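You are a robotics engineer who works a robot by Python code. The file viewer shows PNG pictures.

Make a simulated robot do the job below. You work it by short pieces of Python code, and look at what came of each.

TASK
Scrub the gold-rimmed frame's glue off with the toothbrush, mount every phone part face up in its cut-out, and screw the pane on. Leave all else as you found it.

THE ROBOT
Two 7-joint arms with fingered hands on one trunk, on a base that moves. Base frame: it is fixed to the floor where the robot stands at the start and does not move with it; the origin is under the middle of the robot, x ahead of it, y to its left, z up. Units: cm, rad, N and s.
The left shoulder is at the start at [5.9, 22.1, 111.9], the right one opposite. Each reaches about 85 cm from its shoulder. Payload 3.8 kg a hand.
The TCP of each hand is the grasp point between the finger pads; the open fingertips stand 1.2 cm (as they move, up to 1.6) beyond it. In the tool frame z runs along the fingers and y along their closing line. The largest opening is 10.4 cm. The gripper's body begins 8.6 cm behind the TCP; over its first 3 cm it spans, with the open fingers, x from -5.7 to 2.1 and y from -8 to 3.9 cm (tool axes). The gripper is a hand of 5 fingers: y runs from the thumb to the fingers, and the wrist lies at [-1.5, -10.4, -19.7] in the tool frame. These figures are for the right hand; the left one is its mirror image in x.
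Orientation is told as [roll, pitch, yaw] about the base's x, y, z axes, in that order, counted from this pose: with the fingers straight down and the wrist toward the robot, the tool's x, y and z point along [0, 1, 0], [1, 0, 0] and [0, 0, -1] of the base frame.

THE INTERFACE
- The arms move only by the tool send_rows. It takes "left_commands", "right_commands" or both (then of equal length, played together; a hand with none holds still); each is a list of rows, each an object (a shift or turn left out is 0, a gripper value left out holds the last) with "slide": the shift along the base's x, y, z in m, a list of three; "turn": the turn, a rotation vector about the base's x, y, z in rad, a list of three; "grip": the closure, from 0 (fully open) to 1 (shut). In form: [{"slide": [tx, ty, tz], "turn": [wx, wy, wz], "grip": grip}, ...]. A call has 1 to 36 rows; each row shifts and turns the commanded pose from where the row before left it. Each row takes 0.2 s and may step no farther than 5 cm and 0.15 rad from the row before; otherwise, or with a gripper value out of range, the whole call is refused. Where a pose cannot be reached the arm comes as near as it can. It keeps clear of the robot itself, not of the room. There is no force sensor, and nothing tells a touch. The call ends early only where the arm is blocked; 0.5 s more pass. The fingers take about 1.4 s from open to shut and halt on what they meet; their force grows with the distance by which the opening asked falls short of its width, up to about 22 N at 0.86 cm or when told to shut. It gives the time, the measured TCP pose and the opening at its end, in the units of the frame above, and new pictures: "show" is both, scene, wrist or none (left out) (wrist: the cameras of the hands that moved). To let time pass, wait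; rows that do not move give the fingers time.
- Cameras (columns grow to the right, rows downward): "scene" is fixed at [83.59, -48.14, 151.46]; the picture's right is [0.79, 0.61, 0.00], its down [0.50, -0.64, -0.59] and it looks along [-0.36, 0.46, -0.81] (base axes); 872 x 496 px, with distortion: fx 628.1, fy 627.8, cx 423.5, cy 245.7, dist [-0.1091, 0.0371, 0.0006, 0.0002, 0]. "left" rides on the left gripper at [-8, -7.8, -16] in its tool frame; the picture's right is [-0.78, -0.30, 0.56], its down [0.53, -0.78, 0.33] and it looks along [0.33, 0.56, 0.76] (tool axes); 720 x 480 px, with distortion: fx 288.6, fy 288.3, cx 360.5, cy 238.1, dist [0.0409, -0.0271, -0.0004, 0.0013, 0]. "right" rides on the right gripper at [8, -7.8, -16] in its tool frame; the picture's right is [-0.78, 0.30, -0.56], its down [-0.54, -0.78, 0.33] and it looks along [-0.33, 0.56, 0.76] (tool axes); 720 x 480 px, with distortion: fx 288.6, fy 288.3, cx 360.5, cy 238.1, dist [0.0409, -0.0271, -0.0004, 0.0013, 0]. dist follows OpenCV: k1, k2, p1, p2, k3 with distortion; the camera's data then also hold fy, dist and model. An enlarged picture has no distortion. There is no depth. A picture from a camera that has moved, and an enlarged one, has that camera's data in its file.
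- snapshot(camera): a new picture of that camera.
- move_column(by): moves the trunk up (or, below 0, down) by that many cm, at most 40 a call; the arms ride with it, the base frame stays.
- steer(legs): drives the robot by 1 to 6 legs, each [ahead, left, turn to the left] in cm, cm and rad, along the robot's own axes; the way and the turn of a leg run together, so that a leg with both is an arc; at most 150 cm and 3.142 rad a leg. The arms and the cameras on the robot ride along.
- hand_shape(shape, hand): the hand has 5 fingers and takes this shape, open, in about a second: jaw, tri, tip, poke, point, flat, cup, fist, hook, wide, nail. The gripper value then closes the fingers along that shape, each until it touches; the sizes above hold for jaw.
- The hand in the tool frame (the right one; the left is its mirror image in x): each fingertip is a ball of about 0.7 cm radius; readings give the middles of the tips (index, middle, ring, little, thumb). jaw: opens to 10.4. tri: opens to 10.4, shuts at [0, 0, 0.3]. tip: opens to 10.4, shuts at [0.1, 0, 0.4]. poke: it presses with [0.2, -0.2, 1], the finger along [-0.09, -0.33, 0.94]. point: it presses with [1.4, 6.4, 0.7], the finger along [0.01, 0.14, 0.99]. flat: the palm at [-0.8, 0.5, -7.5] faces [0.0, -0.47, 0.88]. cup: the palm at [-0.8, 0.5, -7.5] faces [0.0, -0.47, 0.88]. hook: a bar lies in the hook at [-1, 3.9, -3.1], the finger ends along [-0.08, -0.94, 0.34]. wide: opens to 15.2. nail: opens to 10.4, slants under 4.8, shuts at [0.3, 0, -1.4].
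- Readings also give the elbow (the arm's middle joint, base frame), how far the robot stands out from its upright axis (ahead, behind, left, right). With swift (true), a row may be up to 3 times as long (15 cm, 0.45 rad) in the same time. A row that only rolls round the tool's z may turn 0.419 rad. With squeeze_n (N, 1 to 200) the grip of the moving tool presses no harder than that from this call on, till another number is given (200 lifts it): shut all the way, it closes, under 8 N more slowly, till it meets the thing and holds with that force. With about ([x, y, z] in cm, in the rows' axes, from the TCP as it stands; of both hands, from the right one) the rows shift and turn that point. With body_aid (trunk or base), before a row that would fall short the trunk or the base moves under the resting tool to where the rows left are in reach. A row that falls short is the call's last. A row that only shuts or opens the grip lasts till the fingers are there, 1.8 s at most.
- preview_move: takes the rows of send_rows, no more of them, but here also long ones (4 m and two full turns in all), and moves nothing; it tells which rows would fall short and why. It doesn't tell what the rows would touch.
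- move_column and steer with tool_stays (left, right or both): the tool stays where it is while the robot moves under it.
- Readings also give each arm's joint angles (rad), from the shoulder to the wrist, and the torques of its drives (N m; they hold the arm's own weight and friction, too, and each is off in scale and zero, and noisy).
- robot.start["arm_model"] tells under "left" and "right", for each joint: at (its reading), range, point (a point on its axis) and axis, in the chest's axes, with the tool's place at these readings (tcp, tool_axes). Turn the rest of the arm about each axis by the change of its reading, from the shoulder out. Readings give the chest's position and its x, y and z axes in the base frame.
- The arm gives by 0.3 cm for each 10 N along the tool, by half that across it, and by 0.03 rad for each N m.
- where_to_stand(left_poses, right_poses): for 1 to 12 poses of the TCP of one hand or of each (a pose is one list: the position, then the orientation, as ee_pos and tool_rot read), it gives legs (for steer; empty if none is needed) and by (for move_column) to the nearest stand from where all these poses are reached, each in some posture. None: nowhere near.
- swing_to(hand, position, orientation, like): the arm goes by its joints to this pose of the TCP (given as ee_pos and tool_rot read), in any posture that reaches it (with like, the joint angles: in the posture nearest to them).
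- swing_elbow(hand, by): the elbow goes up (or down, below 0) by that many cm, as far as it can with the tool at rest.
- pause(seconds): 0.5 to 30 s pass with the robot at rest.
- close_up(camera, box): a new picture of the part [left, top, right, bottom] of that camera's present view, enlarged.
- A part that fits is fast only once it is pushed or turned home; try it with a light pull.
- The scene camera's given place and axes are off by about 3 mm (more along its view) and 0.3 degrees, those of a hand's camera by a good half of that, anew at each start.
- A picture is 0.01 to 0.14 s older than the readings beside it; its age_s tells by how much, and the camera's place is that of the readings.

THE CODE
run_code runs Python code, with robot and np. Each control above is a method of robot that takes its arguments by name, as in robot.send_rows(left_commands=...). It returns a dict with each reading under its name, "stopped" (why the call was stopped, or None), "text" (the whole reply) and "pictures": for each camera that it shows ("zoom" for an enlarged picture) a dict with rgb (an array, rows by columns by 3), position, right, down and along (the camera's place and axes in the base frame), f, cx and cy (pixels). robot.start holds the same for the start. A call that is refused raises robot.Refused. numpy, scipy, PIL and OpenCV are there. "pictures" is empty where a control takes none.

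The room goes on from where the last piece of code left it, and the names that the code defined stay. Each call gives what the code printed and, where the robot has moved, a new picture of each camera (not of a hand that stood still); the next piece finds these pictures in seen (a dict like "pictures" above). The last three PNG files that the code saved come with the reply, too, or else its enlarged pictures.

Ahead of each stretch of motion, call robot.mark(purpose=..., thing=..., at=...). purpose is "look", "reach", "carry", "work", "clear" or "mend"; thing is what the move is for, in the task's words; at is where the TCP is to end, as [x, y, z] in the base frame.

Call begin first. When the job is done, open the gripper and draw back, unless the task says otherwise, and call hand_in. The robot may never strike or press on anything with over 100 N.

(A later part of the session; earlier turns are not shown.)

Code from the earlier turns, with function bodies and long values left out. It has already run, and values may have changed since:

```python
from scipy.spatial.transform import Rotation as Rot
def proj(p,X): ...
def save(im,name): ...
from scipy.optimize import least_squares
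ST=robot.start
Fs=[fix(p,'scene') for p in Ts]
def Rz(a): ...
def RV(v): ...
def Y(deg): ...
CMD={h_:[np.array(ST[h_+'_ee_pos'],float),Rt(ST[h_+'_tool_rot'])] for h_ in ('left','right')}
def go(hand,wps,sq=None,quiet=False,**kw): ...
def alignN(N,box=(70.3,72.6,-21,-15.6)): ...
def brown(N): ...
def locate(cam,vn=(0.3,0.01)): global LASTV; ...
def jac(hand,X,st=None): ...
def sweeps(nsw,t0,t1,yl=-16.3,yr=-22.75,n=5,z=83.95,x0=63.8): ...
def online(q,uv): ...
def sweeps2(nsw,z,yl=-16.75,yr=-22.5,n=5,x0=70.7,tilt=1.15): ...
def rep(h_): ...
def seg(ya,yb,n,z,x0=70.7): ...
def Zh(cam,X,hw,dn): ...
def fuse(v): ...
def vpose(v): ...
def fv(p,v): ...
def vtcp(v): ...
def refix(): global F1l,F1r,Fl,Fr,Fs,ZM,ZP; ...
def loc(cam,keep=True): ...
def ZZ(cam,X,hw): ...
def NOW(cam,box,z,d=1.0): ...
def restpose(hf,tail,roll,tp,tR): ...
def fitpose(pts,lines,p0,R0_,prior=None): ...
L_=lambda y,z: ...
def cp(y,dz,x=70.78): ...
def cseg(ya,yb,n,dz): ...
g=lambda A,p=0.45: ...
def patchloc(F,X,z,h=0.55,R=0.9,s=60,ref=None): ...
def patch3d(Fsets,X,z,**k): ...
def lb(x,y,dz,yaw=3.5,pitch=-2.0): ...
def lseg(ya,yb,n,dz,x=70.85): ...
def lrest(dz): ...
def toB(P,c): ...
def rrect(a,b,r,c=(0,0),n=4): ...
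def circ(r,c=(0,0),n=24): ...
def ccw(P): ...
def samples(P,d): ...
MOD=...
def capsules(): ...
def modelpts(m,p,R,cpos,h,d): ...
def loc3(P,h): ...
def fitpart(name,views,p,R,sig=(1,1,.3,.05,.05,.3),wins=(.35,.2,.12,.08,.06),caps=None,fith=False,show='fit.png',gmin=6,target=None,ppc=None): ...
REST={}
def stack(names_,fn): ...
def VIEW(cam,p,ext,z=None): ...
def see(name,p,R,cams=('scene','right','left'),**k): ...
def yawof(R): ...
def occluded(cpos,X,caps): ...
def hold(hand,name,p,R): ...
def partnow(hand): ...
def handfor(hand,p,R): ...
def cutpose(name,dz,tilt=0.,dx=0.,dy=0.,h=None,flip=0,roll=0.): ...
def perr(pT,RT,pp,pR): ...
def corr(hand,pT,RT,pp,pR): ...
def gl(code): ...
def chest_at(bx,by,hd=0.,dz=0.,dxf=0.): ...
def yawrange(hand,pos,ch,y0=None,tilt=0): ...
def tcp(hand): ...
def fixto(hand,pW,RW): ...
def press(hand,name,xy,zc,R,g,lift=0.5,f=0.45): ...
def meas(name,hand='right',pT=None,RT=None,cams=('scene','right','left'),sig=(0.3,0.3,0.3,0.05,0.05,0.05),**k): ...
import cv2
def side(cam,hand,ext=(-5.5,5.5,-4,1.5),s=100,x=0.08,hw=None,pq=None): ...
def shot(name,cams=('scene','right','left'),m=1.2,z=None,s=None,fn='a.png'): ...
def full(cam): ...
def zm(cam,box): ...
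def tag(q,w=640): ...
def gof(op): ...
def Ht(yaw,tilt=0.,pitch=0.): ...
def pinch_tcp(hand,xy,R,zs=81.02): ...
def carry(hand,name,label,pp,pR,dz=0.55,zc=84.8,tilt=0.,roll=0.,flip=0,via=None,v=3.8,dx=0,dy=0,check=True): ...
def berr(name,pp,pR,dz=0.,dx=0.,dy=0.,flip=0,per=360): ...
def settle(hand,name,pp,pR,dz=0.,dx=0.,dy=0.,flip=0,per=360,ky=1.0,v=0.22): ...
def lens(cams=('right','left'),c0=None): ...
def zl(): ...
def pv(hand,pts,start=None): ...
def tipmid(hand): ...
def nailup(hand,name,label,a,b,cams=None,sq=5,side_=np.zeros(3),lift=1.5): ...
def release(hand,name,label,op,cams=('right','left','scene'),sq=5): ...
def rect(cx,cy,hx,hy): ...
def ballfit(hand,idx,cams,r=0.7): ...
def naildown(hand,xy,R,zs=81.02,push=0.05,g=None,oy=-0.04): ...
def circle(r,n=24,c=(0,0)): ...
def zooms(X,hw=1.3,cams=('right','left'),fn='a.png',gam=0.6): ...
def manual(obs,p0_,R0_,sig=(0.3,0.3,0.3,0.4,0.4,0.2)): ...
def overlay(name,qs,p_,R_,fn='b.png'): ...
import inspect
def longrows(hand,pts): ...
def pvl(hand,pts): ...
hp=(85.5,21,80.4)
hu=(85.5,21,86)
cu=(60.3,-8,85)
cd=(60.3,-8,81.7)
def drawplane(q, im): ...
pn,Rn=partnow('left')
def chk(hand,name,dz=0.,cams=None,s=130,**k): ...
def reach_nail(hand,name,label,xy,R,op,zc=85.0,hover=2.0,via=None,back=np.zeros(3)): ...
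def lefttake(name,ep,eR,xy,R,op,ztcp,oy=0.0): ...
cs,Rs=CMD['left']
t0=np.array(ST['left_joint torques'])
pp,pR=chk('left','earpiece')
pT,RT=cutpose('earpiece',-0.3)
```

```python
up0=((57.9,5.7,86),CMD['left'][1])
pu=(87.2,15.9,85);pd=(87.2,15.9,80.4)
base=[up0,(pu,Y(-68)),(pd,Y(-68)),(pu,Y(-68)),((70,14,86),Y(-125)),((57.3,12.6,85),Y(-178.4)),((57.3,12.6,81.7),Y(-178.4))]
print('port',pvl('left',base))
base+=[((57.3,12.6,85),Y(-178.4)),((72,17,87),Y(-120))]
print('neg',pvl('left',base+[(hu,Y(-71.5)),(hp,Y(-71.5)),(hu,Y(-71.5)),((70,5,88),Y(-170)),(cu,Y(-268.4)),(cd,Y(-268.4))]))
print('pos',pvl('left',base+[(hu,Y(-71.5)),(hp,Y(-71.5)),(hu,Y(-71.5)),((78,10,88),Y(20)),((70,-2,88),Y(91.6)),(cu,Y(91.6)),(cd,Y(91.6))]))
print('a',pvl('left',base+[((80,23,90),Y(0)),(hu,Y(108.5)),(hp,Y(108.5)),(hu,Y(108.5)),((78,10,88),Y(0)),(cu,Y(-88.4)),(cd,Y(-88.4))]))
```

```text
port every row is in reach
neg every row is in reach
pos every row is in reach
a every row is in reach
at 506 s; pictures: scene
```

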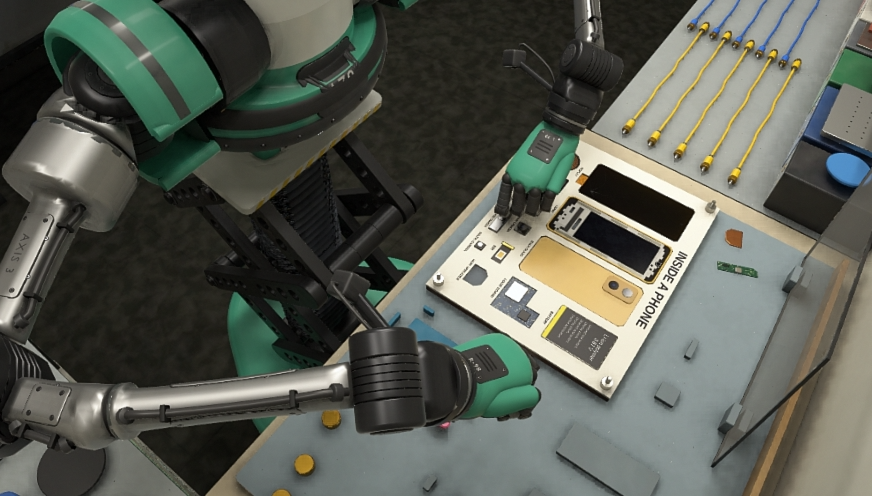

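```python
qp,qR=REST['port']
xy=(qp+qR@np.array([0,1.0,0]))[:2]
RP=Ht(np.degrees(yawof(qR))-180,0,3)
reach_nail('left','port','port board',xy,RP,1.75,back=np.array([-0.2,0,0]))
MOD['port']['inner']=[(np.array([[0.33,0.36],[-0.33,0.36],[-0.33,-0.36],[0.33,-0.36]])+[-0.3,0.0],0.33)]
qp,qR=see('port',qp,qR,sig=(0.15,0.15,0.02,0.001,0.001,0.06),wins=(0.12,0.1,0.06,0.05),show='b.png')
pT,RT=cutpose('earpiece',-0.3)
a,b=see('earpiece',pT,RT,cams=('scene','right'),sig=(0.05,0.05,0.1,0.05,0.05,0.02),wins=(0.1,0.08,0.05),show='a.png')
```

```text
every row is in reach
left t 509.4 pos [86.91 16.02 82.29] err [-0.13  0.24 -0.13] [0.002 0.004 0.001] open 1.78 q [ 1.35  0.8  -1.22  1.14  1.9  -1.11 -1.06] elb [51.95, 33.23, 104.36] tau [16.04, 3.24, 8.02, 1.31, 0.63, 0.47, -0.17]
[[-0.28, 1.57, -1.25], [0.95, -0.41, -4.7], [2.53, -0.71, -5.48], [3.68, -0.77, -6.23], [-0.32, -1.65, -1.46]]
left 4 labels, mean off [ 0.196 -0.087  0.   ] sd [0.008 0.043 0.   ]
  left tcp [86.89 15.93 82.38] vs cmd [-0.15  0.14 -0.04] dn [ 0.072 -0.07  -0.006  0.     0.001  0.   ]
port p [88.01  16.012 81.114] rpy [-5.0000e-02 -1.0000e-02  1.1305e+02] h 0.12 sd [0.005 0.004 0.004] [0.06 0.05 0.11] inl [22, 33, 106, 24, 34]
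earpiece p [57.515  5.779 82.613] rpy [-5.77 -0.09  3.28] h 0.45 sd [0.008 0.018 0.019] [0.45 0.87 0.39] inl [118, 36]
at 509 s; pictures: scene, left, b.png, a.png
```

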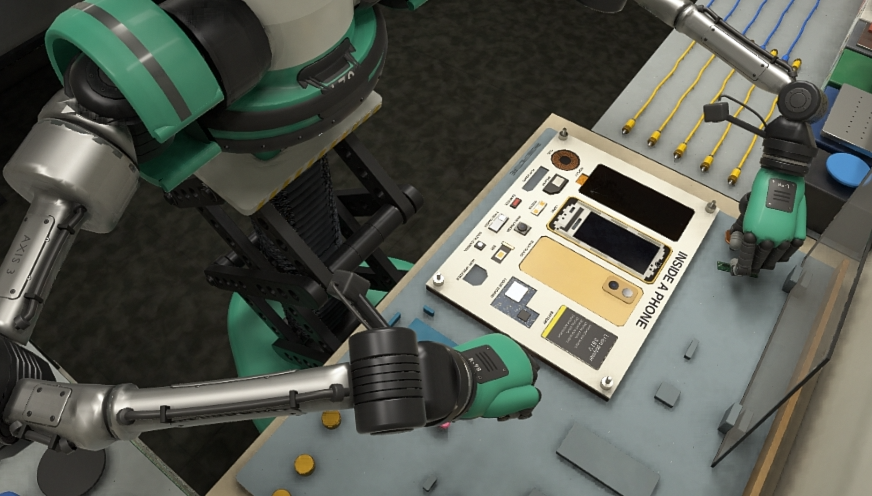

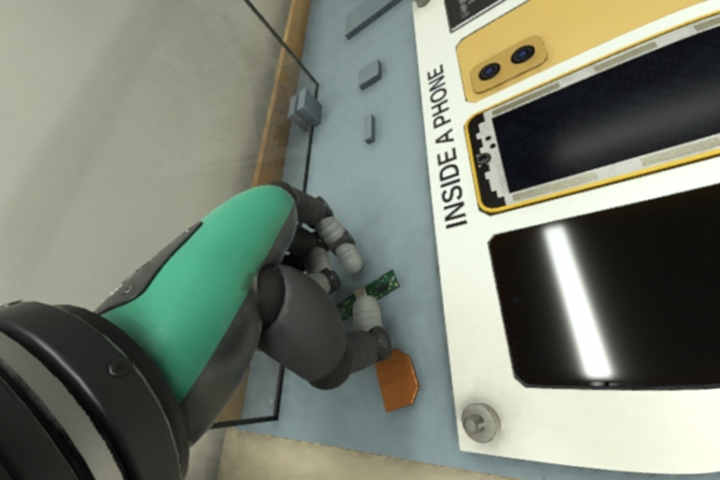

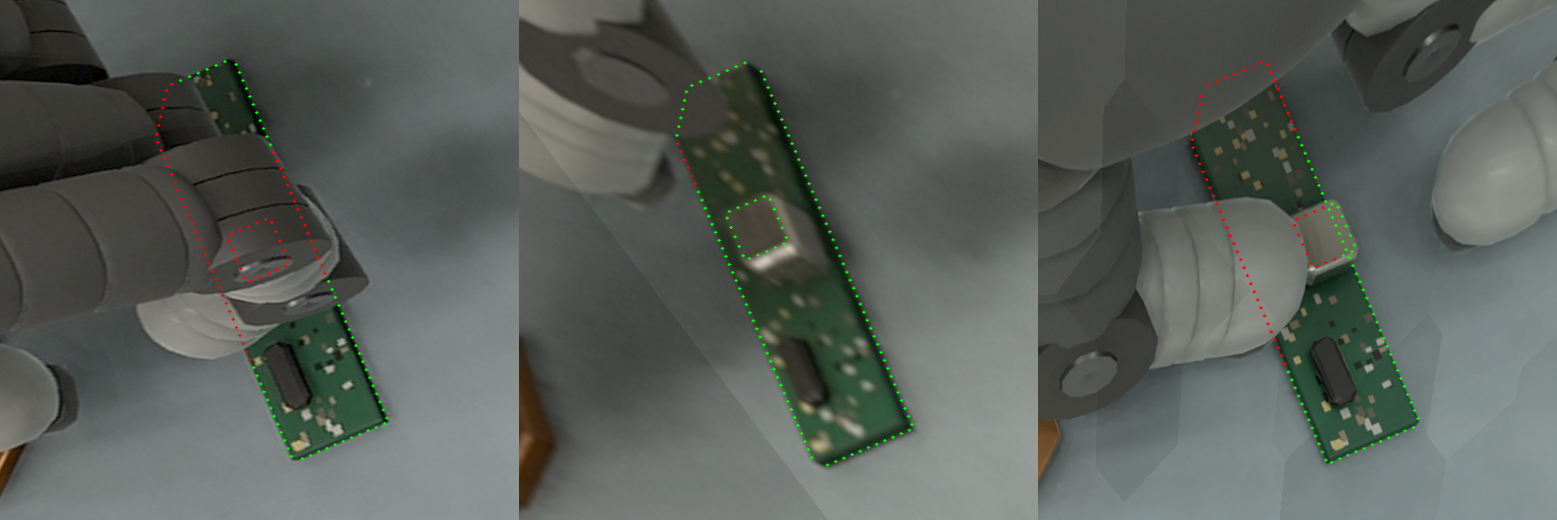

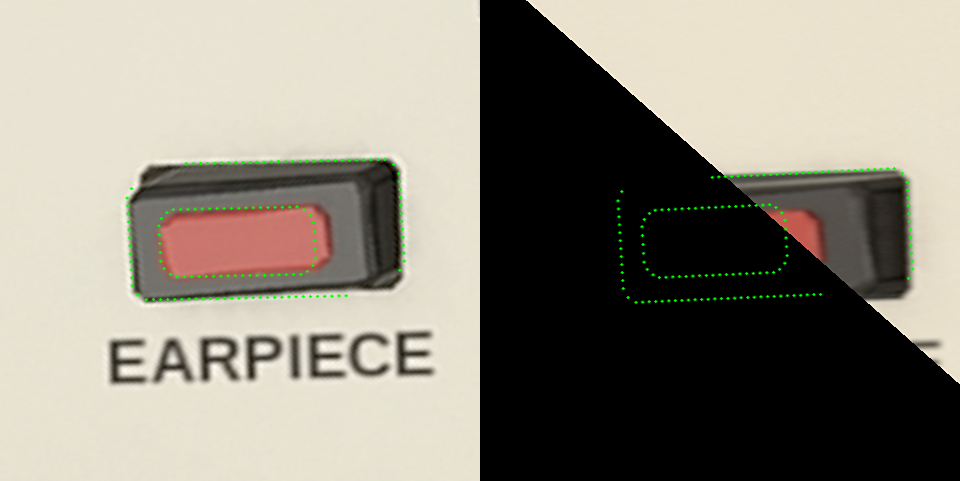

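```python
MOD['port']['inner']=[(np.array([[0.18,0.46],[-0.18,0.46],[-0.18,-0.46],[0.18,-0.46]])+[0.22,1.70],0.09)]
qp,qR=see('port',qp,qR,cams=('left',),sig=(0.1,0.1,0.001,0.001,0.001,0.03),wins=(0.1,0.06,0.05),show=None)
xy=(qp+qR@np.array([0,1.05,0]))[:2]
RP=Ht(np.degrees(yawof(qR))-180,0,3.5)
a,b=lefttake('port',qp,qR,xy,RP,1.75,80.38,oy=-0.03)
```

```text
port p [88.015 16.013 81.114] rpy [-5.0000e-02 -1.0000e-02  1.1315e+02] h 0.12 sd [0.008 0.007 0.001] [0.06 0.06 0.23] inl [22, 1, 2, 34]
left t 510.8 pos [87.37 15.49 80.35] err [-0.15  0.01 -0.07] [ 0.003 -0.006 -0.003] open 1.78 q [ 1.32  0.78 -1.22  1.11  1.89 -1.06 -1.08] elb [51.98, 32.8, 103.55] tau [14.77, 3.76, 6.71, 1.54, 0.63, 0.18, -0.13]
[-1.3  0.5 -1.3  0.2  0.  -0.3  0. ] [[-0.28, 1.57, -1.25], [0.95, -0.41, -4.7], [2.53, -0.71, -5.48], [3.68, -0.77, -6.23], [-0.32, -1.65, -1.46]]
left 4 labels, mean off [0.078 0.041 0.   ] sd [0.004 0.007 0.   ]
  left tcp [87.44 15.52 80.4 ] vs cmd [-0.07  0.04 -0.02] dn [-0.015 -0.01  -0.018  0.     0.     0.   ]
port p [88.021 15.977 81.114] rpy [-5.0000e-02 -1.0000e-02  1.1294e+02] h 0.12 sd [0.009 0.013 0.001] [0.06 0.06 0.4 ] inl [23, 24]
part in tool [ 0.72 -0.15 -0.72]
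at 511 s; pictures: scene, left, b.png, a.png
```

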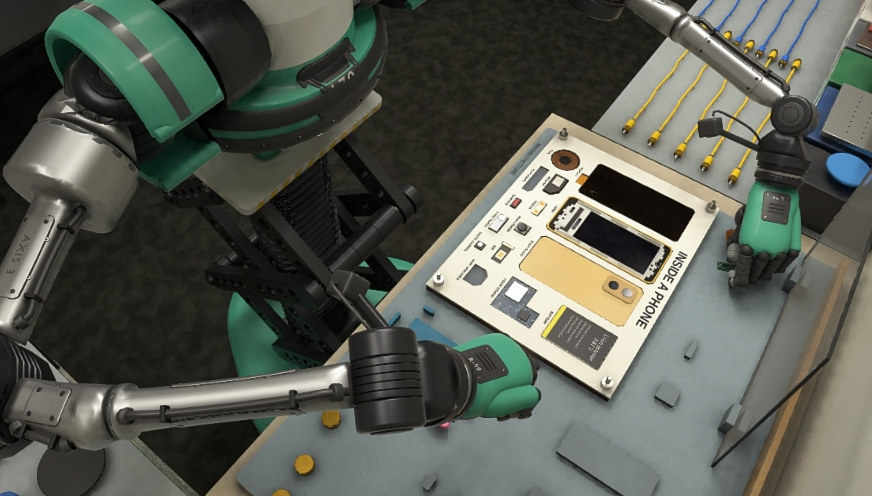

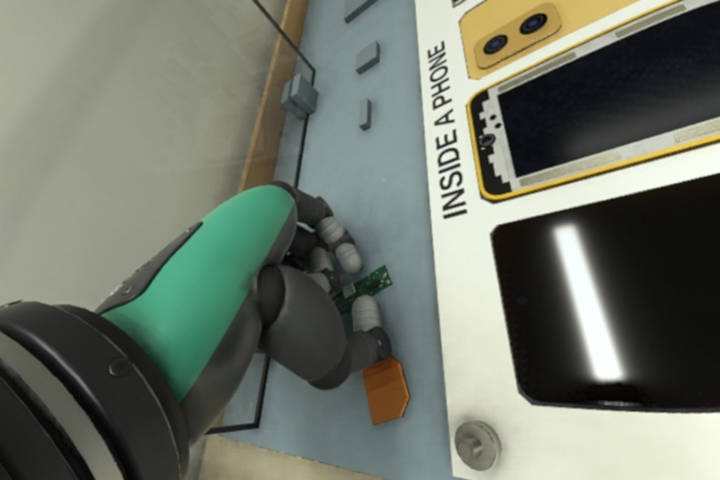

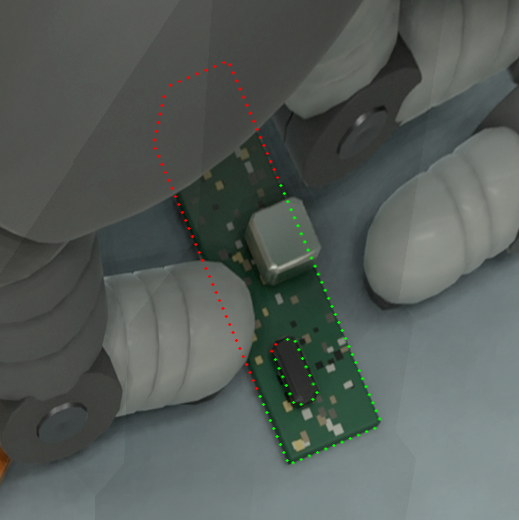

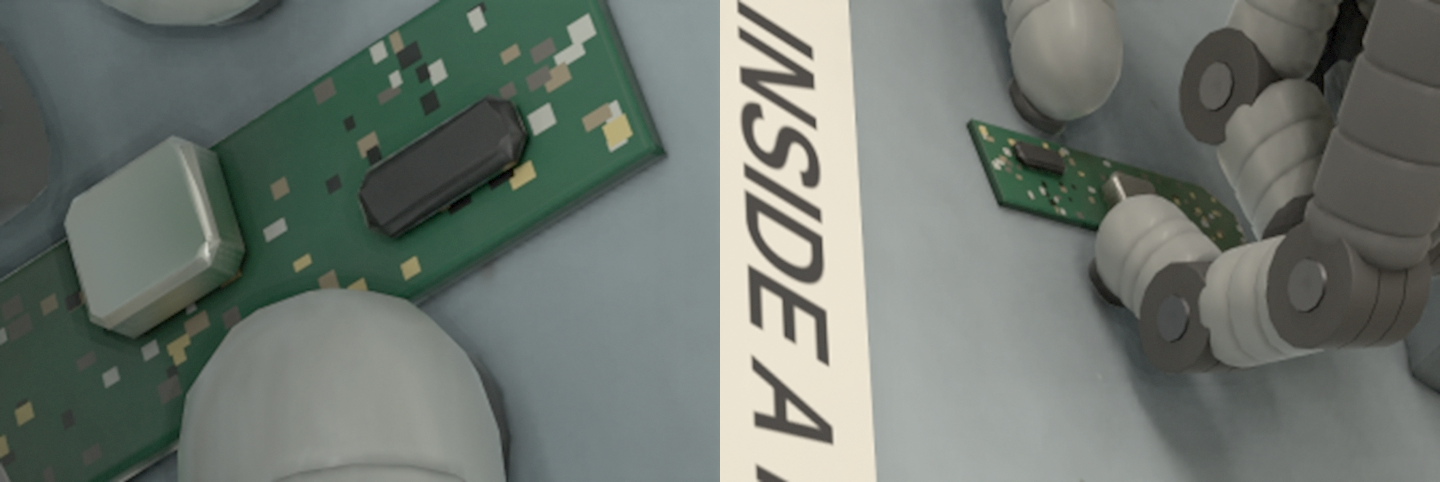

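```python
pp,pR=nailup('left','port','port board',a,b,cams=('left','right'),side_=np.array([-0.2,0.0,0]))
```

```text
left t 511.9 pos [87.38 15.5  80.34] err [-0.14  0.02 -0.08] [ 0.003 -0.006 -0.003] open 0.83 q [ 1.32  0.78 -1.22  1.11  1.89 -1.06 -1.08] elb [51.98, 32.8, 103.55] tau [15.03, 3.49, 7.33, 1.13, 0.68, 0.34, -0.2]
tips [[-0.38, 1.11, -1.39], [0.84, -0.35, -5.13], [2.55, -0.68, -5.93], [3.6, -0.78, -6.54], [-0.3, -1.34, -1.43]]
left 4 labels, mean off [0.085 0.046 0.   ] sd [0.004 0.008 0.   ]
  left tcp [87.46 15.52 80.39] vs cmd [-0.06  0.04 -0.02] dn [-0.016 -0.014 -0.021  0.     0.     0.   ]
port p [88.017 15.977 81.114] rpy [-5.0000e-02 -0.0000e+00  1.1175e+02] h 0.12 sd [0.013 0.024 0.001] [0.06 0.06 0.72] inl [23, 15]
left t 512.9 pos [87.24 15.31 81.66] err [-0.08 -0.17 -0.26] [ 0.003 -0.006 -0.003] open 0.76 q [ 1.35  0.8  -1.24  1.13  1.91 -1.07 -1.06] elb [52.03, 33.63, 104.33] tau [16.23, 3.82, 7.96, 1.18, 0.71, 0.34, -0.16]
[[-0.43, 1.03, -1.26], [0.8, -0.3, -5.69], [2.47, -0.53, -6.33], [3.59, -0.57, -6.9], [-0.3, -1.34, -1.43]]
left 4 labels, mean off [0.144 0.    0.   ] sd [0.002 0.015 0.   ]
  left tcp [87.29 15.42 81.75] vs cmd [-0.03 -0.06 -0.17] dn [ 0.02   0.009 -0.037  0.     0.    -0.   ]
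port p [87.834 15.813 82.472] rpy [  0.46   3.21 110.71] h 0.12 sd [0.011 0.018 0.024] [0.66 0.66 0.5 ] inl [18, 21, 34]
 in hand:  to go [ 0.016  0.065 -0.003] [3.15 0.71 1.05]
at 513 s; pictures: scene, left, a.png, fit.png
```

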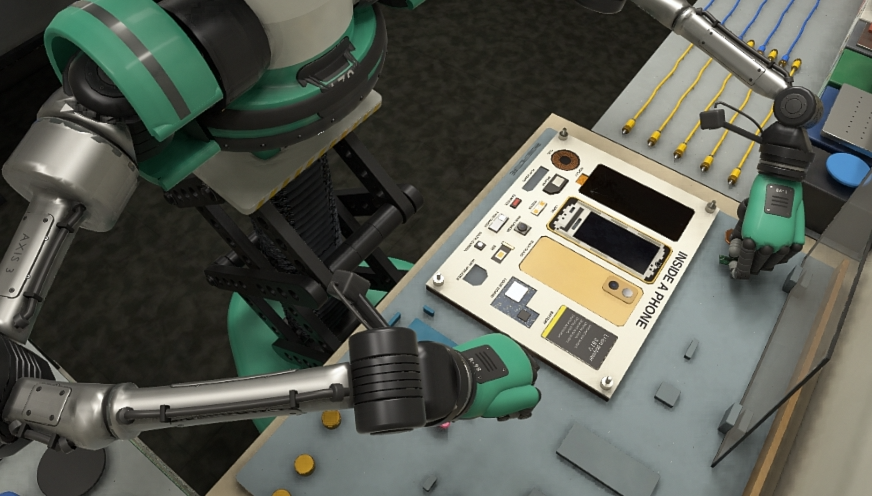

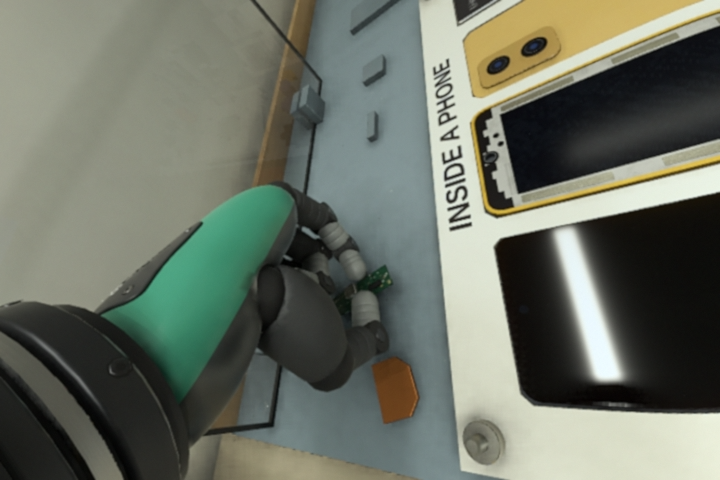

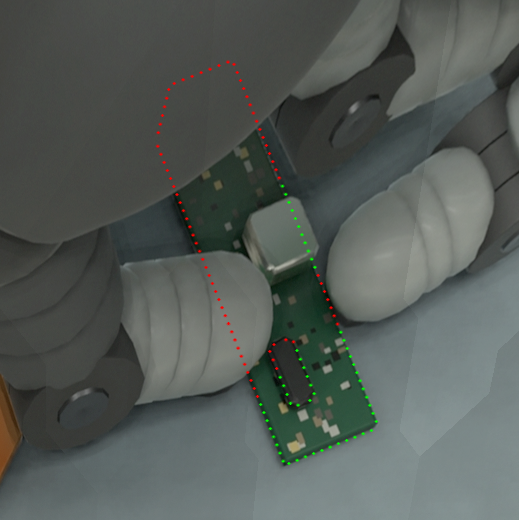

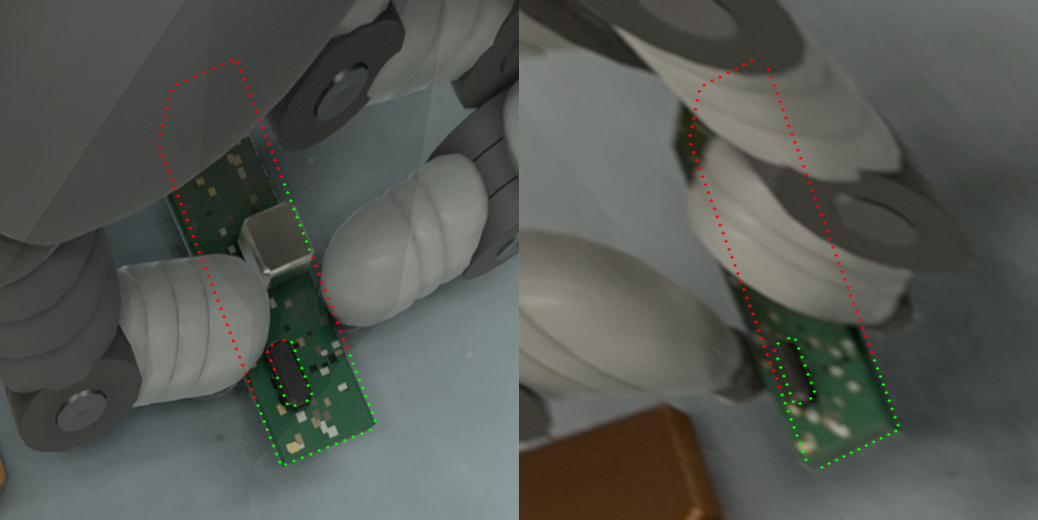

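```python
def partimg(F,p,R,ext,s):
    """image of the part's top plane in its own axes: rows = local -x.. ; returns image and grid"""
    xs=np.arange(ext[0],ext[1],1/s); ys=np.arange(ext[2],ext[3],1/s)
    XX,YY=np.meshgrid(xs,ys,indexing='ij'); L=np.stack([XX,YY,0*XX],-1); W=(p+L@R.T).reshape(-1,3)
    best=np.full(len(W),-1e9); out=np.zeros((len(W),3),np.float32)
    for q in F:
        uv=proj(q,W); h_,w_=q['rgb'].shape[:2]
        mg=np.minimum(np.minimum(uv[:,0],w_-1-uv[:,0]),np.minimum(uv[:,1],h_-1-uv[:,1]))
        im=cv2.remap(cv2.GaussianBlur(q['rgb'].astype(np.float32),(0,0),0.7),uv[:,0].reshape(XX.shape).astype(np.float32),uv[:,1].reshape(XX.shape).astype(np.float32),cv2.INTER_LINEAR).reshape(-1,3)
        k=(mg>best)&(mg>0); out[k]=im[k]; best[k]=mg[k]
    return out.reshape(*XX.shape,3)
PEXT=(-1.2,1.2,-3.3,3.3); PS=80
pref,Rref=fitpart('port',[Fs],REST['port'][0],REST['port'][1],sig=(0.1,0.1,0.001,0.001,0.001,0.03),wins=(0.1,0.06,0.05),show=None)
TREF=partimg(Fs,pref,Rref,PEXT,PS)
def gray(im): 
    g=np.sqrt(np.maximum(im[...,0],0)); return (g-cv2.GaussianBlur(g,(0,0),6)).astype(np.float32)
def texfit(views,p,R,sig=(0.2,0.2,0.2,0.15,0.15,0.1),it=3,srch=(18,8,5),fn='a.png'):
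    G0=gray(TREF); p0_,R0_=np.array(p),np.array(R); x=np.zeros(6); hw=14
    for k in range(it):
        p,R=p0_+x[:3],RV(x[3:])@R0_; obs=[]; ims=[]
        for F in views:
            if not F: continue
            I=partimg(F,p,R,PEXT,PS); G=gray(I); im=np.clip(255*(I/255.)**0.6,0,255).astype(np.uint8).copy(); sr=srch[k]
            for lx in (-0.42,-0.14,0.14,0.42):
                for ly in np.arange(-2.5,2.55,0.25):
                    if abs(ly)<0.8 or (lx>-0.3 and 1.0<ly<2.4): continue
                    i,j=int(round((lx-PEXT[0])*PS)),int(round((ly-PEXT[2])*PS))
                    T=G0[i-hw:i+hw+1,j-hw:j+hw+1]
                    if T.std()<0.5: continue
                    M=cv2.matchTemplate(G[i-hw-sr:i+hw+sr+1,j-hw-sr:j+hw+sr+1],T,cv2.TM_CCOEFF_NORMED)
                    _,mx,_,(u,v)=cv2.minMaxLoc(M)
                    if mx<0.72 or u in(0,2*sr) or v in (0,2*sr): continue
                    du=0.5*(M[v,u-1]-M[v,u+1])/(M[v,u-1]-2*mx+M[v,u+1]); dv=0.5*(M[v-1,u]-M[v+1,u])/(M[v-1,u]-2*mx+M[v+1,u])
                    L0=np.array([PEXT[0]+i/PS,PEXT[2]+j/PS,0]); L1=L0+np.array([v+dv-sr,u+du-sr,0])/PS
                    W=p+R@L1; d=W-F[0]['position']; d/=np.linalg.norm(d)
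                    obs.append((L0,W,d)); cv2.line(im,(j,i),(int(j+u-sr),int(i+v-sr)),(255,0,0),1); cv2.circle(im,(j,i),2,(0,255,255),-1)
            ims.append(im)
        L0=np.array([o[0] for o in obs]);W=np.array([o[1] for o in obs]);D=np.array([o[2] for o in obs])
        def res(x):
            P=p0_+x[:3]+L0@(RV(x[3:])@R0_).T
            return np.r_[np.cross(P-W,D).ravel()/0.012,x/np.array(sig)]
        s_=least_squares(res,x,loss='cauchy',f_scale=1.5); x=s_.x
    p,R=p0_+x[:3],RV(x[3:])@R0_; sd=np.sqrt(np.diag(np.linalg.pinv(s_.jac.T@s_.jac)))
    print('tex n',len(obs),p.round(3),np.degrees(Rot.from_matrix(R).as_euler('xyz')).round(2),'sd',sd[:3].round(3),np.degrees(sd[3:]).round(2),'rms',np.round(np.median(np.abs(s_.fun[:-6]))*0.012,3))
    save(np.vstack([np.clip(255*(TREF/255.)**0.6,0,255).astype(np.uint8)]+ims),fn)
    return p,R
VV=[VIEW(c_,pp,5.6) for c_ in ('left','right','scene')]
p1,R1=texfit(VV,pp,Rz(np.radians(2))@pR)
```

```text
port p [87.961 16.147 81.141] rpy [-3.000e-02  1.000e-02  1.118e+02] h 0.12 sd [0.008 0.01  0.001] [0.06 0.06 0.28] inl [47]
tex n 29 [87.758 15.915 82.49 ] [  0.93   0.48 112.96] sd [0.004 0.004 0.007] [0.57 0.26 0.14] rms 0.003
at 513 s; pictures: a.png
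```

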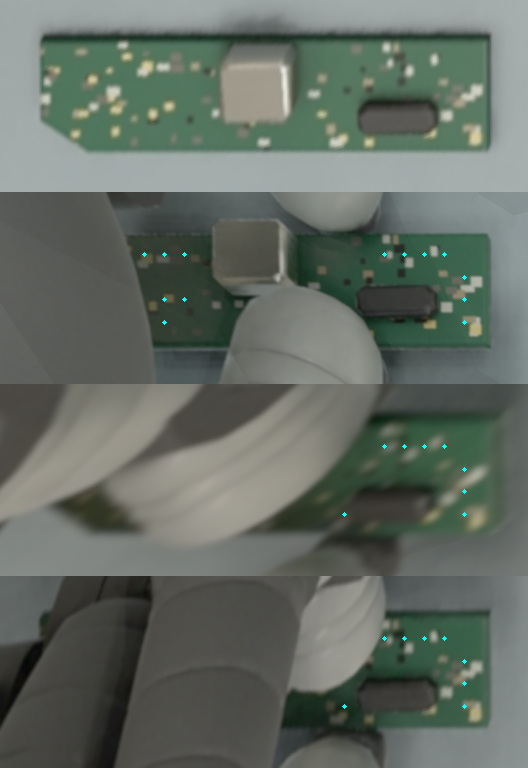

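```python
pp,pR=p1,R1
r_=carry('left','port','port board',pp,pR,dz=0.5,zc=85.0,roll=2.5)
pT,RT=r_
print(ST['left_fingertips'])
loc('left'); pn,Rn=partnow('left'); print(pn.round(3))
VV=[VIEW(c_,pn,5.6) for c_ in ('left','right','scene')]
pp,pR=texfit(VV,pn,Rn,sig=(0.1,0.1,0.05,0.05,0.05,0.05),fn='b.png')
berr('port',pp,pR,0.0)
shot('port',cams=('left','scene'),m=0.8,z=82.3,s=100)
```

```text
every row is in reach
left t 517.6 pos [56.84 12.21 82.26] err [-0.14 -0.06 -0.1 ] [-0.006 -0.001  0.003] open 0.76 q [ 1.34  0.96 -1.43  1.98  1.89 -1.85 -2.03] elb [48.68, 36.6, 104.97] tau [11.21, 3.48, 7.32, 1.29, 0.83, -0.36, -0.18]
[[-0.43, 1.03, -1.26], [0.8, -0.3, -5.69], [2.47, -0.53, -6.33], [3.59, -0.57, -6.9], [-0.3, -1.34, -1.43]]
Traceback (most recent call last):
  File "code242", line 5, in <module>
    loc('left'); pn,Rn=partnow('left'); print(pn.round(3))
    ~~~^^^^^^^^
  File "code58", line 25, in loc
    v=labview(cam);v['tcp']=pose(cam);fuse(v);v['dn']=np.zeros(6);ks=list(v['obs'])
  File "code20", line 29, in labview
    b_=labbox(PTS[i],labs[i][2],labs[i][3],R);G=cv2.GaussianBlur(gray(ortho(F,*b_,ZB_,LS)),(0,0),0.8)
                                                                 ~~~~^^^^^^^^^^^^^^^^^^^^^
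  File "code241", line 16, in gray
    g=np.sqrt(np.maximum(im[...,0],0)); return (g-cv2.GaussianBlur(g,(0,0),6)).astype(np.float32)
                                                  ~~~~~~~~~~~~~~~~^^^^^^^^^^^
cv2.error: OpenCV(4.12.0) /io/opencv/modules/imgproc/src/smooth.dispatch.cpp:202: error: (-2:Unspecified error) in function 'cv::Mat cv::getGaussianKernel(int, double, int)'
> :
>     'ktype == CV_32F || ktype == CV_64F'
> where
>     'ktype' is 7 (CV_16F)
at 518 s; pictures: scene, left, 6347_zoom.png, 6348_zoom.png, 6349_zoom.png
```

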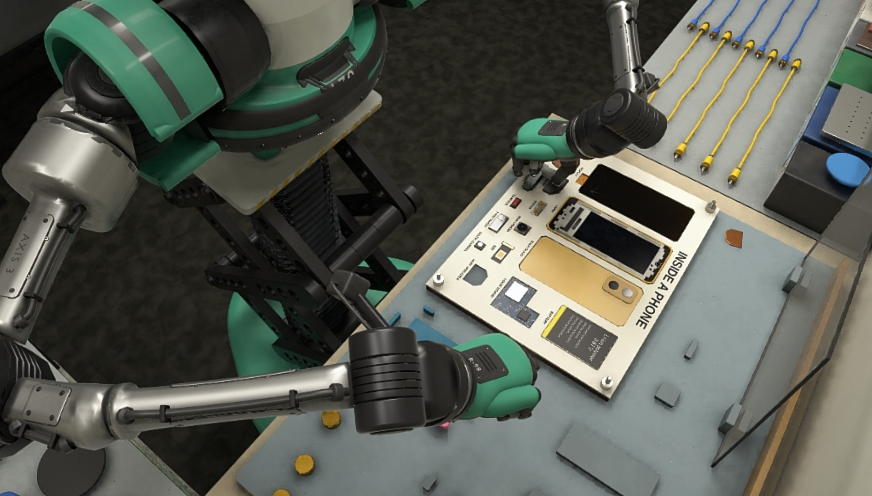

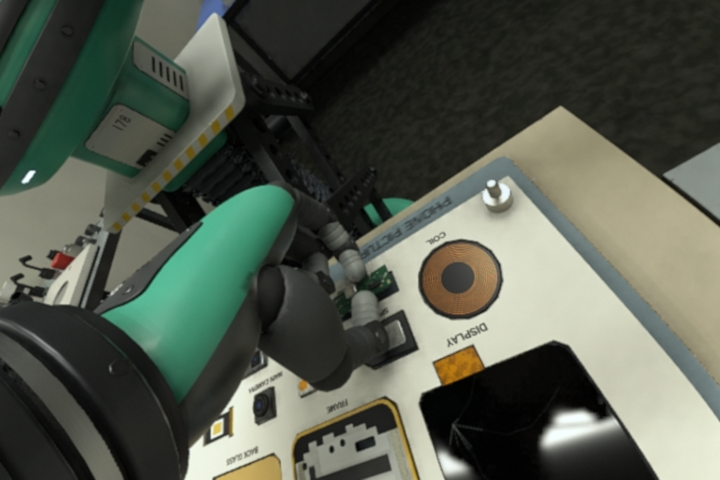

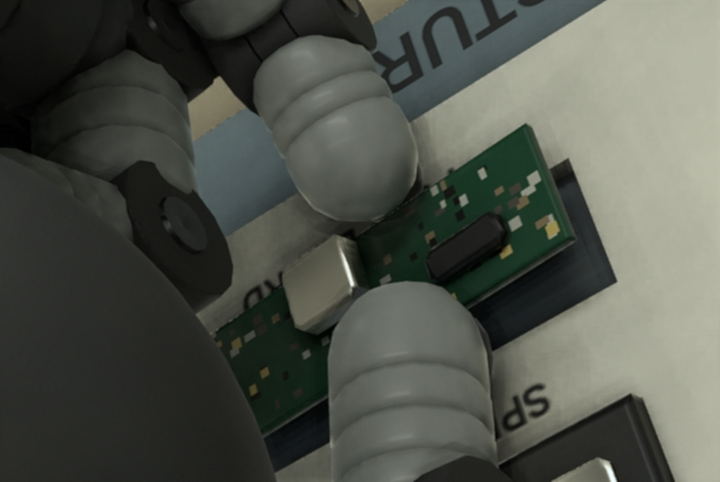

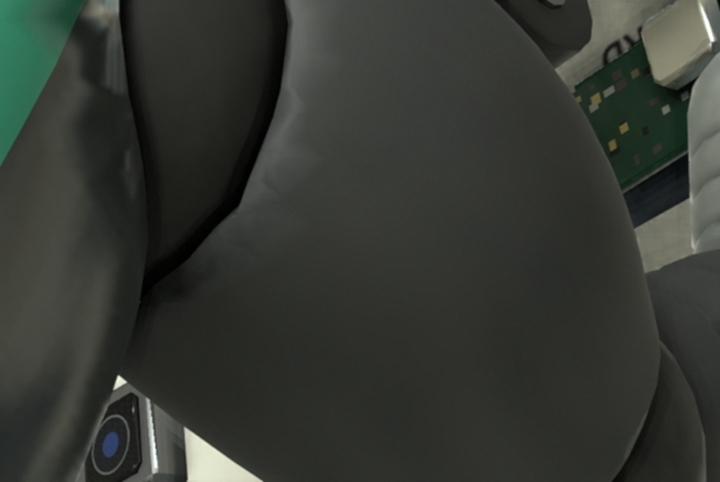

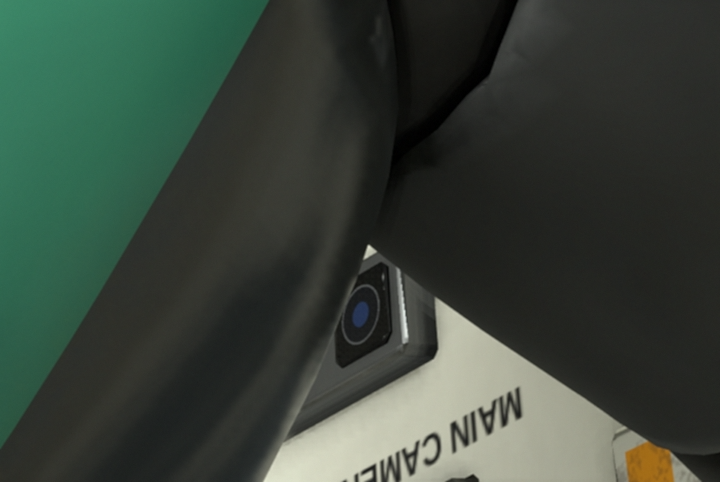

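```python
import linecache
tgray=gray
exec(inspect.getsource(texfit).replace('gray(','tgray('))
def gray(im): return cv2.cvtColor(im,cv2.COLOR_RGB2GRAY).astype(np.float32)
loc('left'); pn,Rn=partnow('left'); print(pn.round(3))
VV=[VIEW(c_,pn,5.6) for c_ in ('left','right','scene')]
pp,pR=texfit(VV,pn,Rn,sig=(0.1,0.1,0.05,0.05,0.05,0.05),fn='b.png')
berr('port',pp,pR,0.0)
shot('port',cams=('left','scene'),m=0.8,z=82.3,s=100)
```

```text
left 5 labels, mean off [ 0.045 -0.229  0.   ] sd [0.018 0.048 0.   ]
  left tcp [56.77 12.3  82.24] vs cmd [-0.21  0.03 -0.12] dn [ 0.106 -0.085  0.044  0.001  0.001 -0.   ]
[57.053 11.667 82.964]
tex n 39 [57.038 11.656 82.936] [4.   0.4  1.99] sd [0.003 0.003 0.004] [0.14 0.58 0.09] rms 0.002
  bottom to go [ 0.197 -0.082 -0.516] yaw -0.37
at 518 s; pictures: b.png, a.png
```

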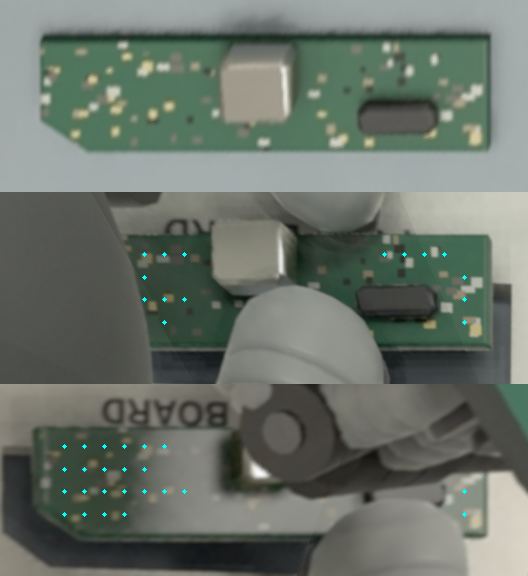

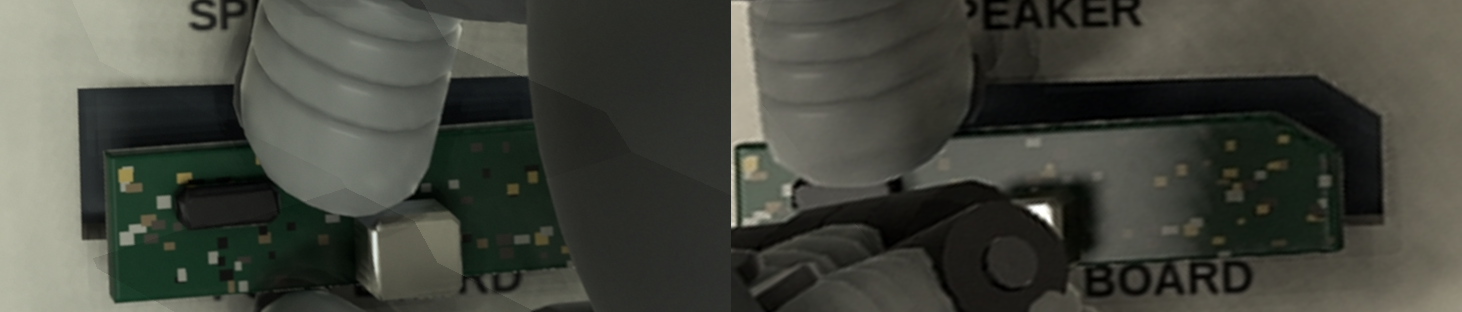

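```python
hold('left','port',pp,pR)
def texchk(dz=0.):
    loc('left'); pn,Rn=partnow('left')
    a,b=texfit([VIEW(c_,pn,5.6) for c_ in ('left','scene')],pn,Rn,sig=(0.1,0.1,0.05,0.05,0.05,0.05),srch=(10,6,4),fn='b.png')
    berr('port',a,b,dz,dx=0.01,dy=-0.02); shot('port',cams=('left','scene'),m=0.6,z=82.3,s=110); return a,b
settle('left','port',pp,pR,dz=0.24,dx=0.01,dy=-0.02,v=0.15)
pp,pR=texchk()
```

```text
bottom to go [ 0.208 -0.102 -0.276] yaw -0.37
left t 518.4 pos [57.03 12.19 81.98] err [-0.17  0.02 -0.11] [-0.005 -0.001  0.   ] open 0.76 q [ 1.34  0.96 -1.43  1.97  1.89 -1.85 -2.04] elb [48.85, 36.68, 104.79] tau [10.51, 2.47, 7.09, 0.98, 0.74, -0.4, -0.16]
left 5 labels, mean off [ 0.107 -0.085  0.   ] sd [0.027 0.072 0.   ]
  left tcp [57.07 12.32 82.03] vs cmd [-0.12  0.15 -0.06] dn [ 0.051 -0.045  0.049  0.     0.     0.   ]
tex n 32 [57.298 11.666 82.731] [ 3.53 -0.38  0.81] sd [0.004 0.009 0.006] [0.43 0.66 0.23] rms 0.003
  bottom to go [-0.054 -0.11  -0.311] yaw 0.81
at 518 s; pictures: scene, b.png, a.png
```

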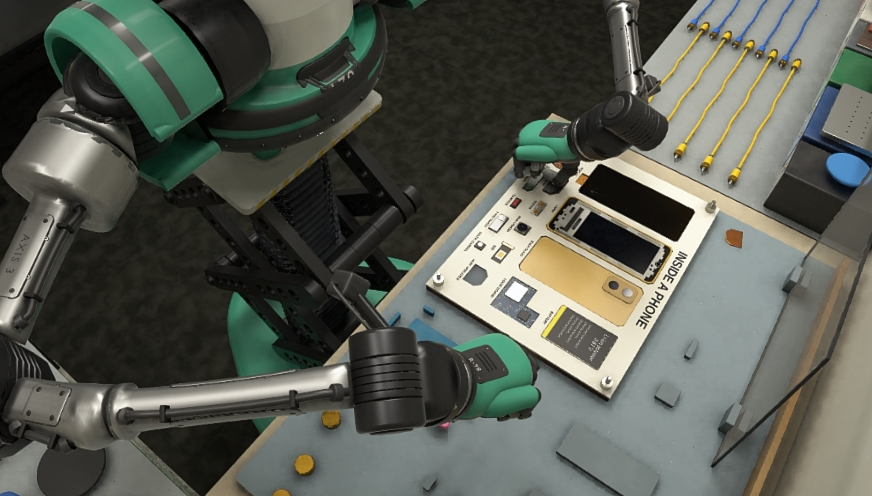

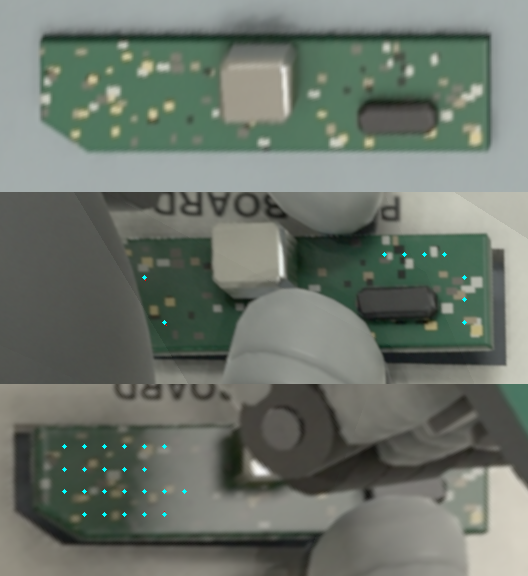

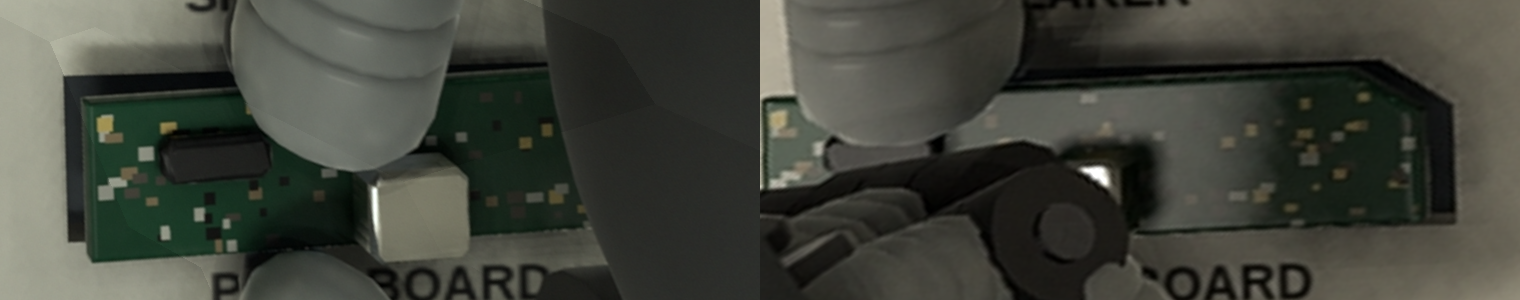

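```python
VV=[VIEW(c_,pp,5.6) for c_ in ('left','scene')]
pp,pR=texfit(VV,pp,RV([np.radians(2),0,0])@pR,sig=(0.2,0.2,0.2,0.15,0.1,0.1),srch=(14,8,5),fn='b.png')
berr('port',pp,pR,0.,dx=0.01,dy=-0.02)
for ly in (-2.8,1.05,2.8): print(ly,(pp+pR@np.array([0,ly,-0.12])).round(3))
```

```text
tex n 39 [57.301 11.668 82.733] [ 3.73 -0.85  0.81] sd [0.004 0.004 0.005] [0.2  0.64 0.13] rms 0.003
  bottom to go [-0.058 -0.113 -0.313] yaw 0.8
-2.8 [57.345  8.882 82.431]
1.05 [57.286 12.724 82.681]
2.8 [57.26  14.47  82.795]
at 518 s; pictures: b.png
```

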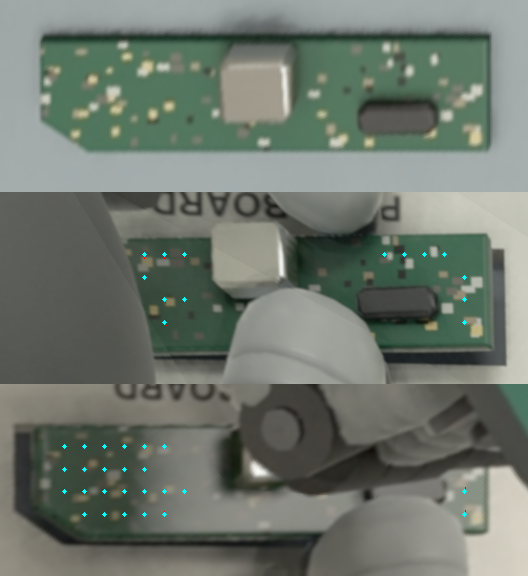

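```python
ims=[]
for F in [Fs]+VV:
    p_,R_=(pref,Rref) if F is Fs else (pp,pR)
    I=partimg(F,p_,R_,PEXT,200); im=np.clip(255*(I/255.)**0.6,0,255).astype(np.uint8).copy()
    P=np.array(MOD['port']['poly']); u=np.c_[(P[:,1]-PEXT[2])*200,(P[:,0]-PEXT[0])*200]
    cv2.polylines(im,[np.round(u).astype(np.int32)],True,(255,0,0),1); ims.append(im)
save(np.vstack(ims),'a.png')
```

```text
at 518 s; pictures: a.png
```

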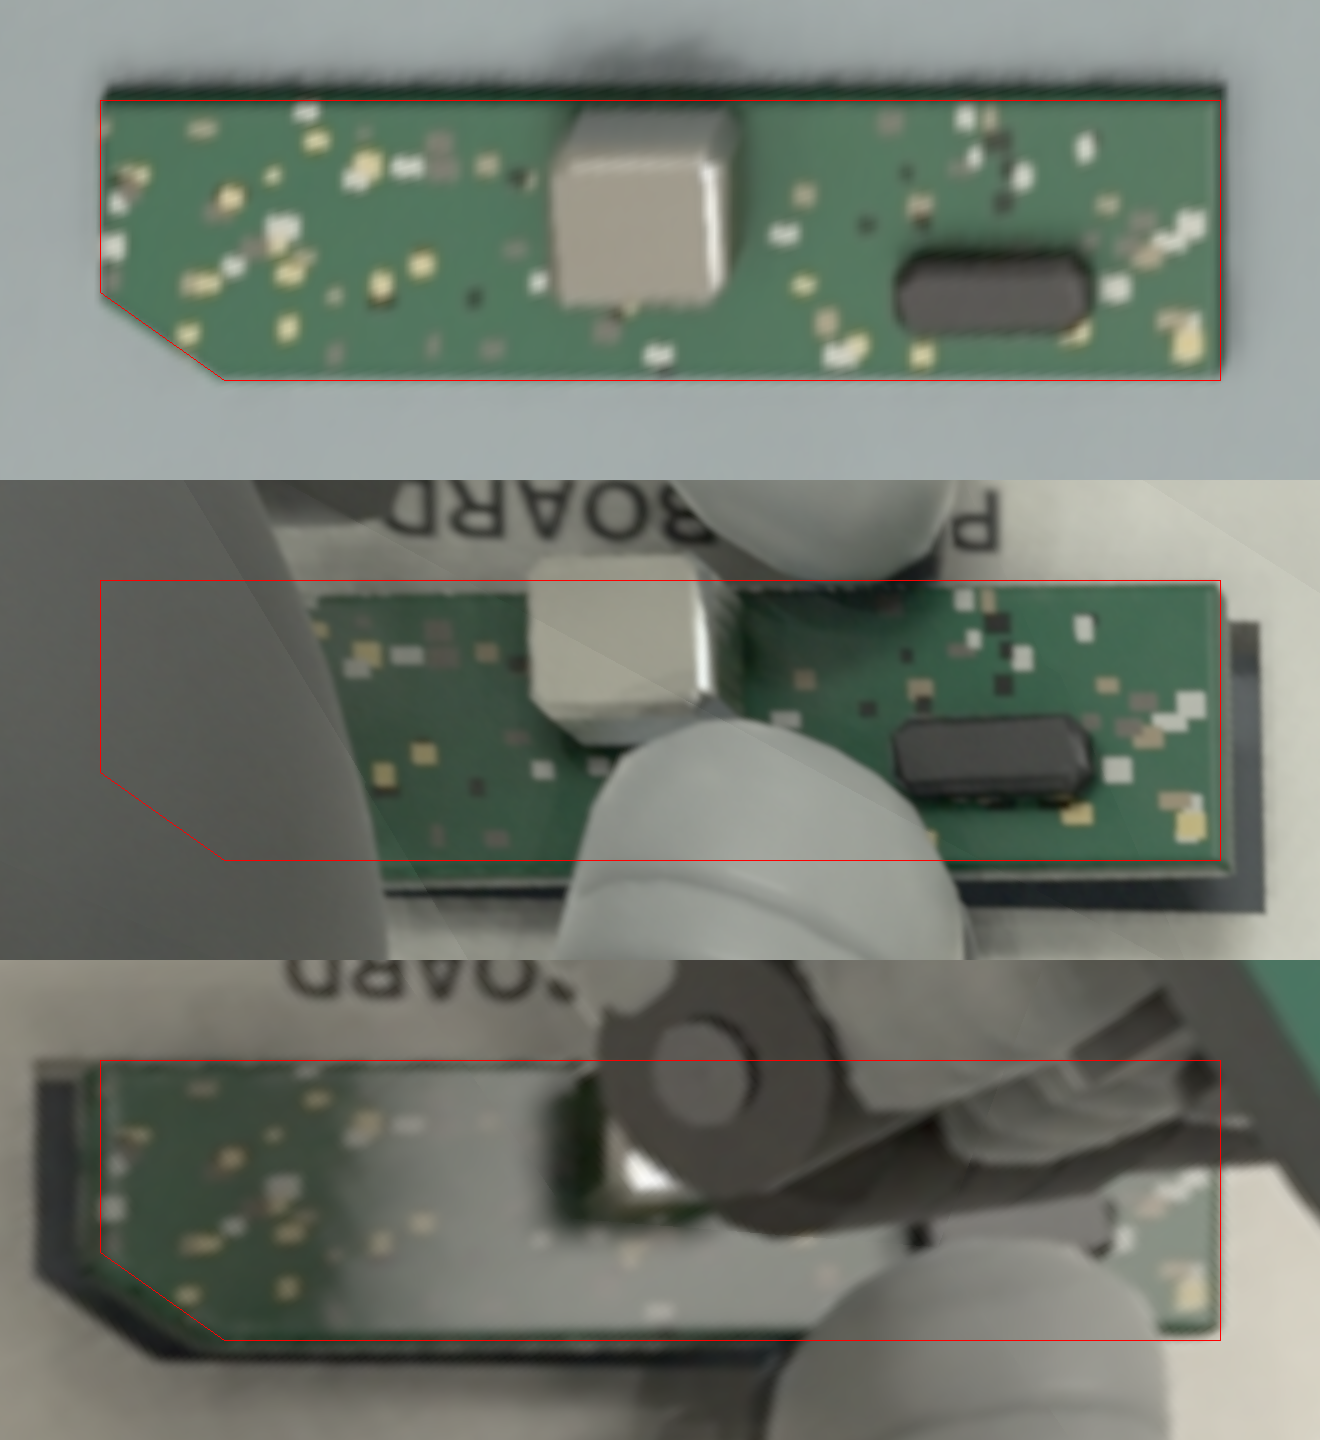

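```python
cs,Rs=CMD['left']
go('left',[(cs+np.array([-0.04,-0.09,-0.1]),Rz(np.radians(0.25))@Rs,None,0.1)])
pR=Rz(np.radians(0.5))@pR
def texfit2(views,p,R,**k):
    return texfit(views,p,R,**k)
exec(inspect.getsource(tgray).replace('def gray','def tgray')) if False else None
src=linecache.getlines('code241'); i0=[i for i,l in enumerate(src) if l.startswith('def texfit')][0]; i1=[i for i,l in enumerate(src) if l.startswith('VV=')][0]
exec(''.join(src[i0:i1]).replace('gray(','tgray(').replace("loss='cauchy',f_scale=1.5","loss='soft_l1',f_scale=3"))
pp,pR=texchk()
for ly in (-2.8,1.05,2.8): print(ly,(pp+pR@np.array([0,ly,-0.12])).round(3))
```

```text
left t 519.3 pos [56.94 12.21 81.94] err [-0.22  0.13 -0.05] [-0.005 -0.001 -0.004] open 0.76 q [ 1.34  0.95 -1.43  1.97  1.88 -1.85 -2.04] elb [48.86, 36.74, 104.73] tau [10.28, 2.34, 6.93, 0.94, 0.7, -0.32, -0.17]
left 5 labels, mean off [ 0.153 -0.172  0.   ] sd [0.019 0.051 0.   ]
  left tcp [57.01 12.24 81.95] vs cmd [-0.14  0.16 -0.04] dn [ 0.057 -0.05   0.046  0.     0.     0.   ]
tex n 39 [57.273 11.59  82.643] [ 3.96 -0.07  1.43] sd [0.003 0.003 0.004] [0.14 0.53 0.1 ] rms 0.002
  bottom to go [-0.029 -0.035 -0.224] yaw 0.18
-2.8 [57.343  8.806 82.33 ]
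1.05 [57.247 12.645 82.596]
2.8 [57.203 14.39  82.717]
at 519 s; pictures: scene, b.png, a.png
```

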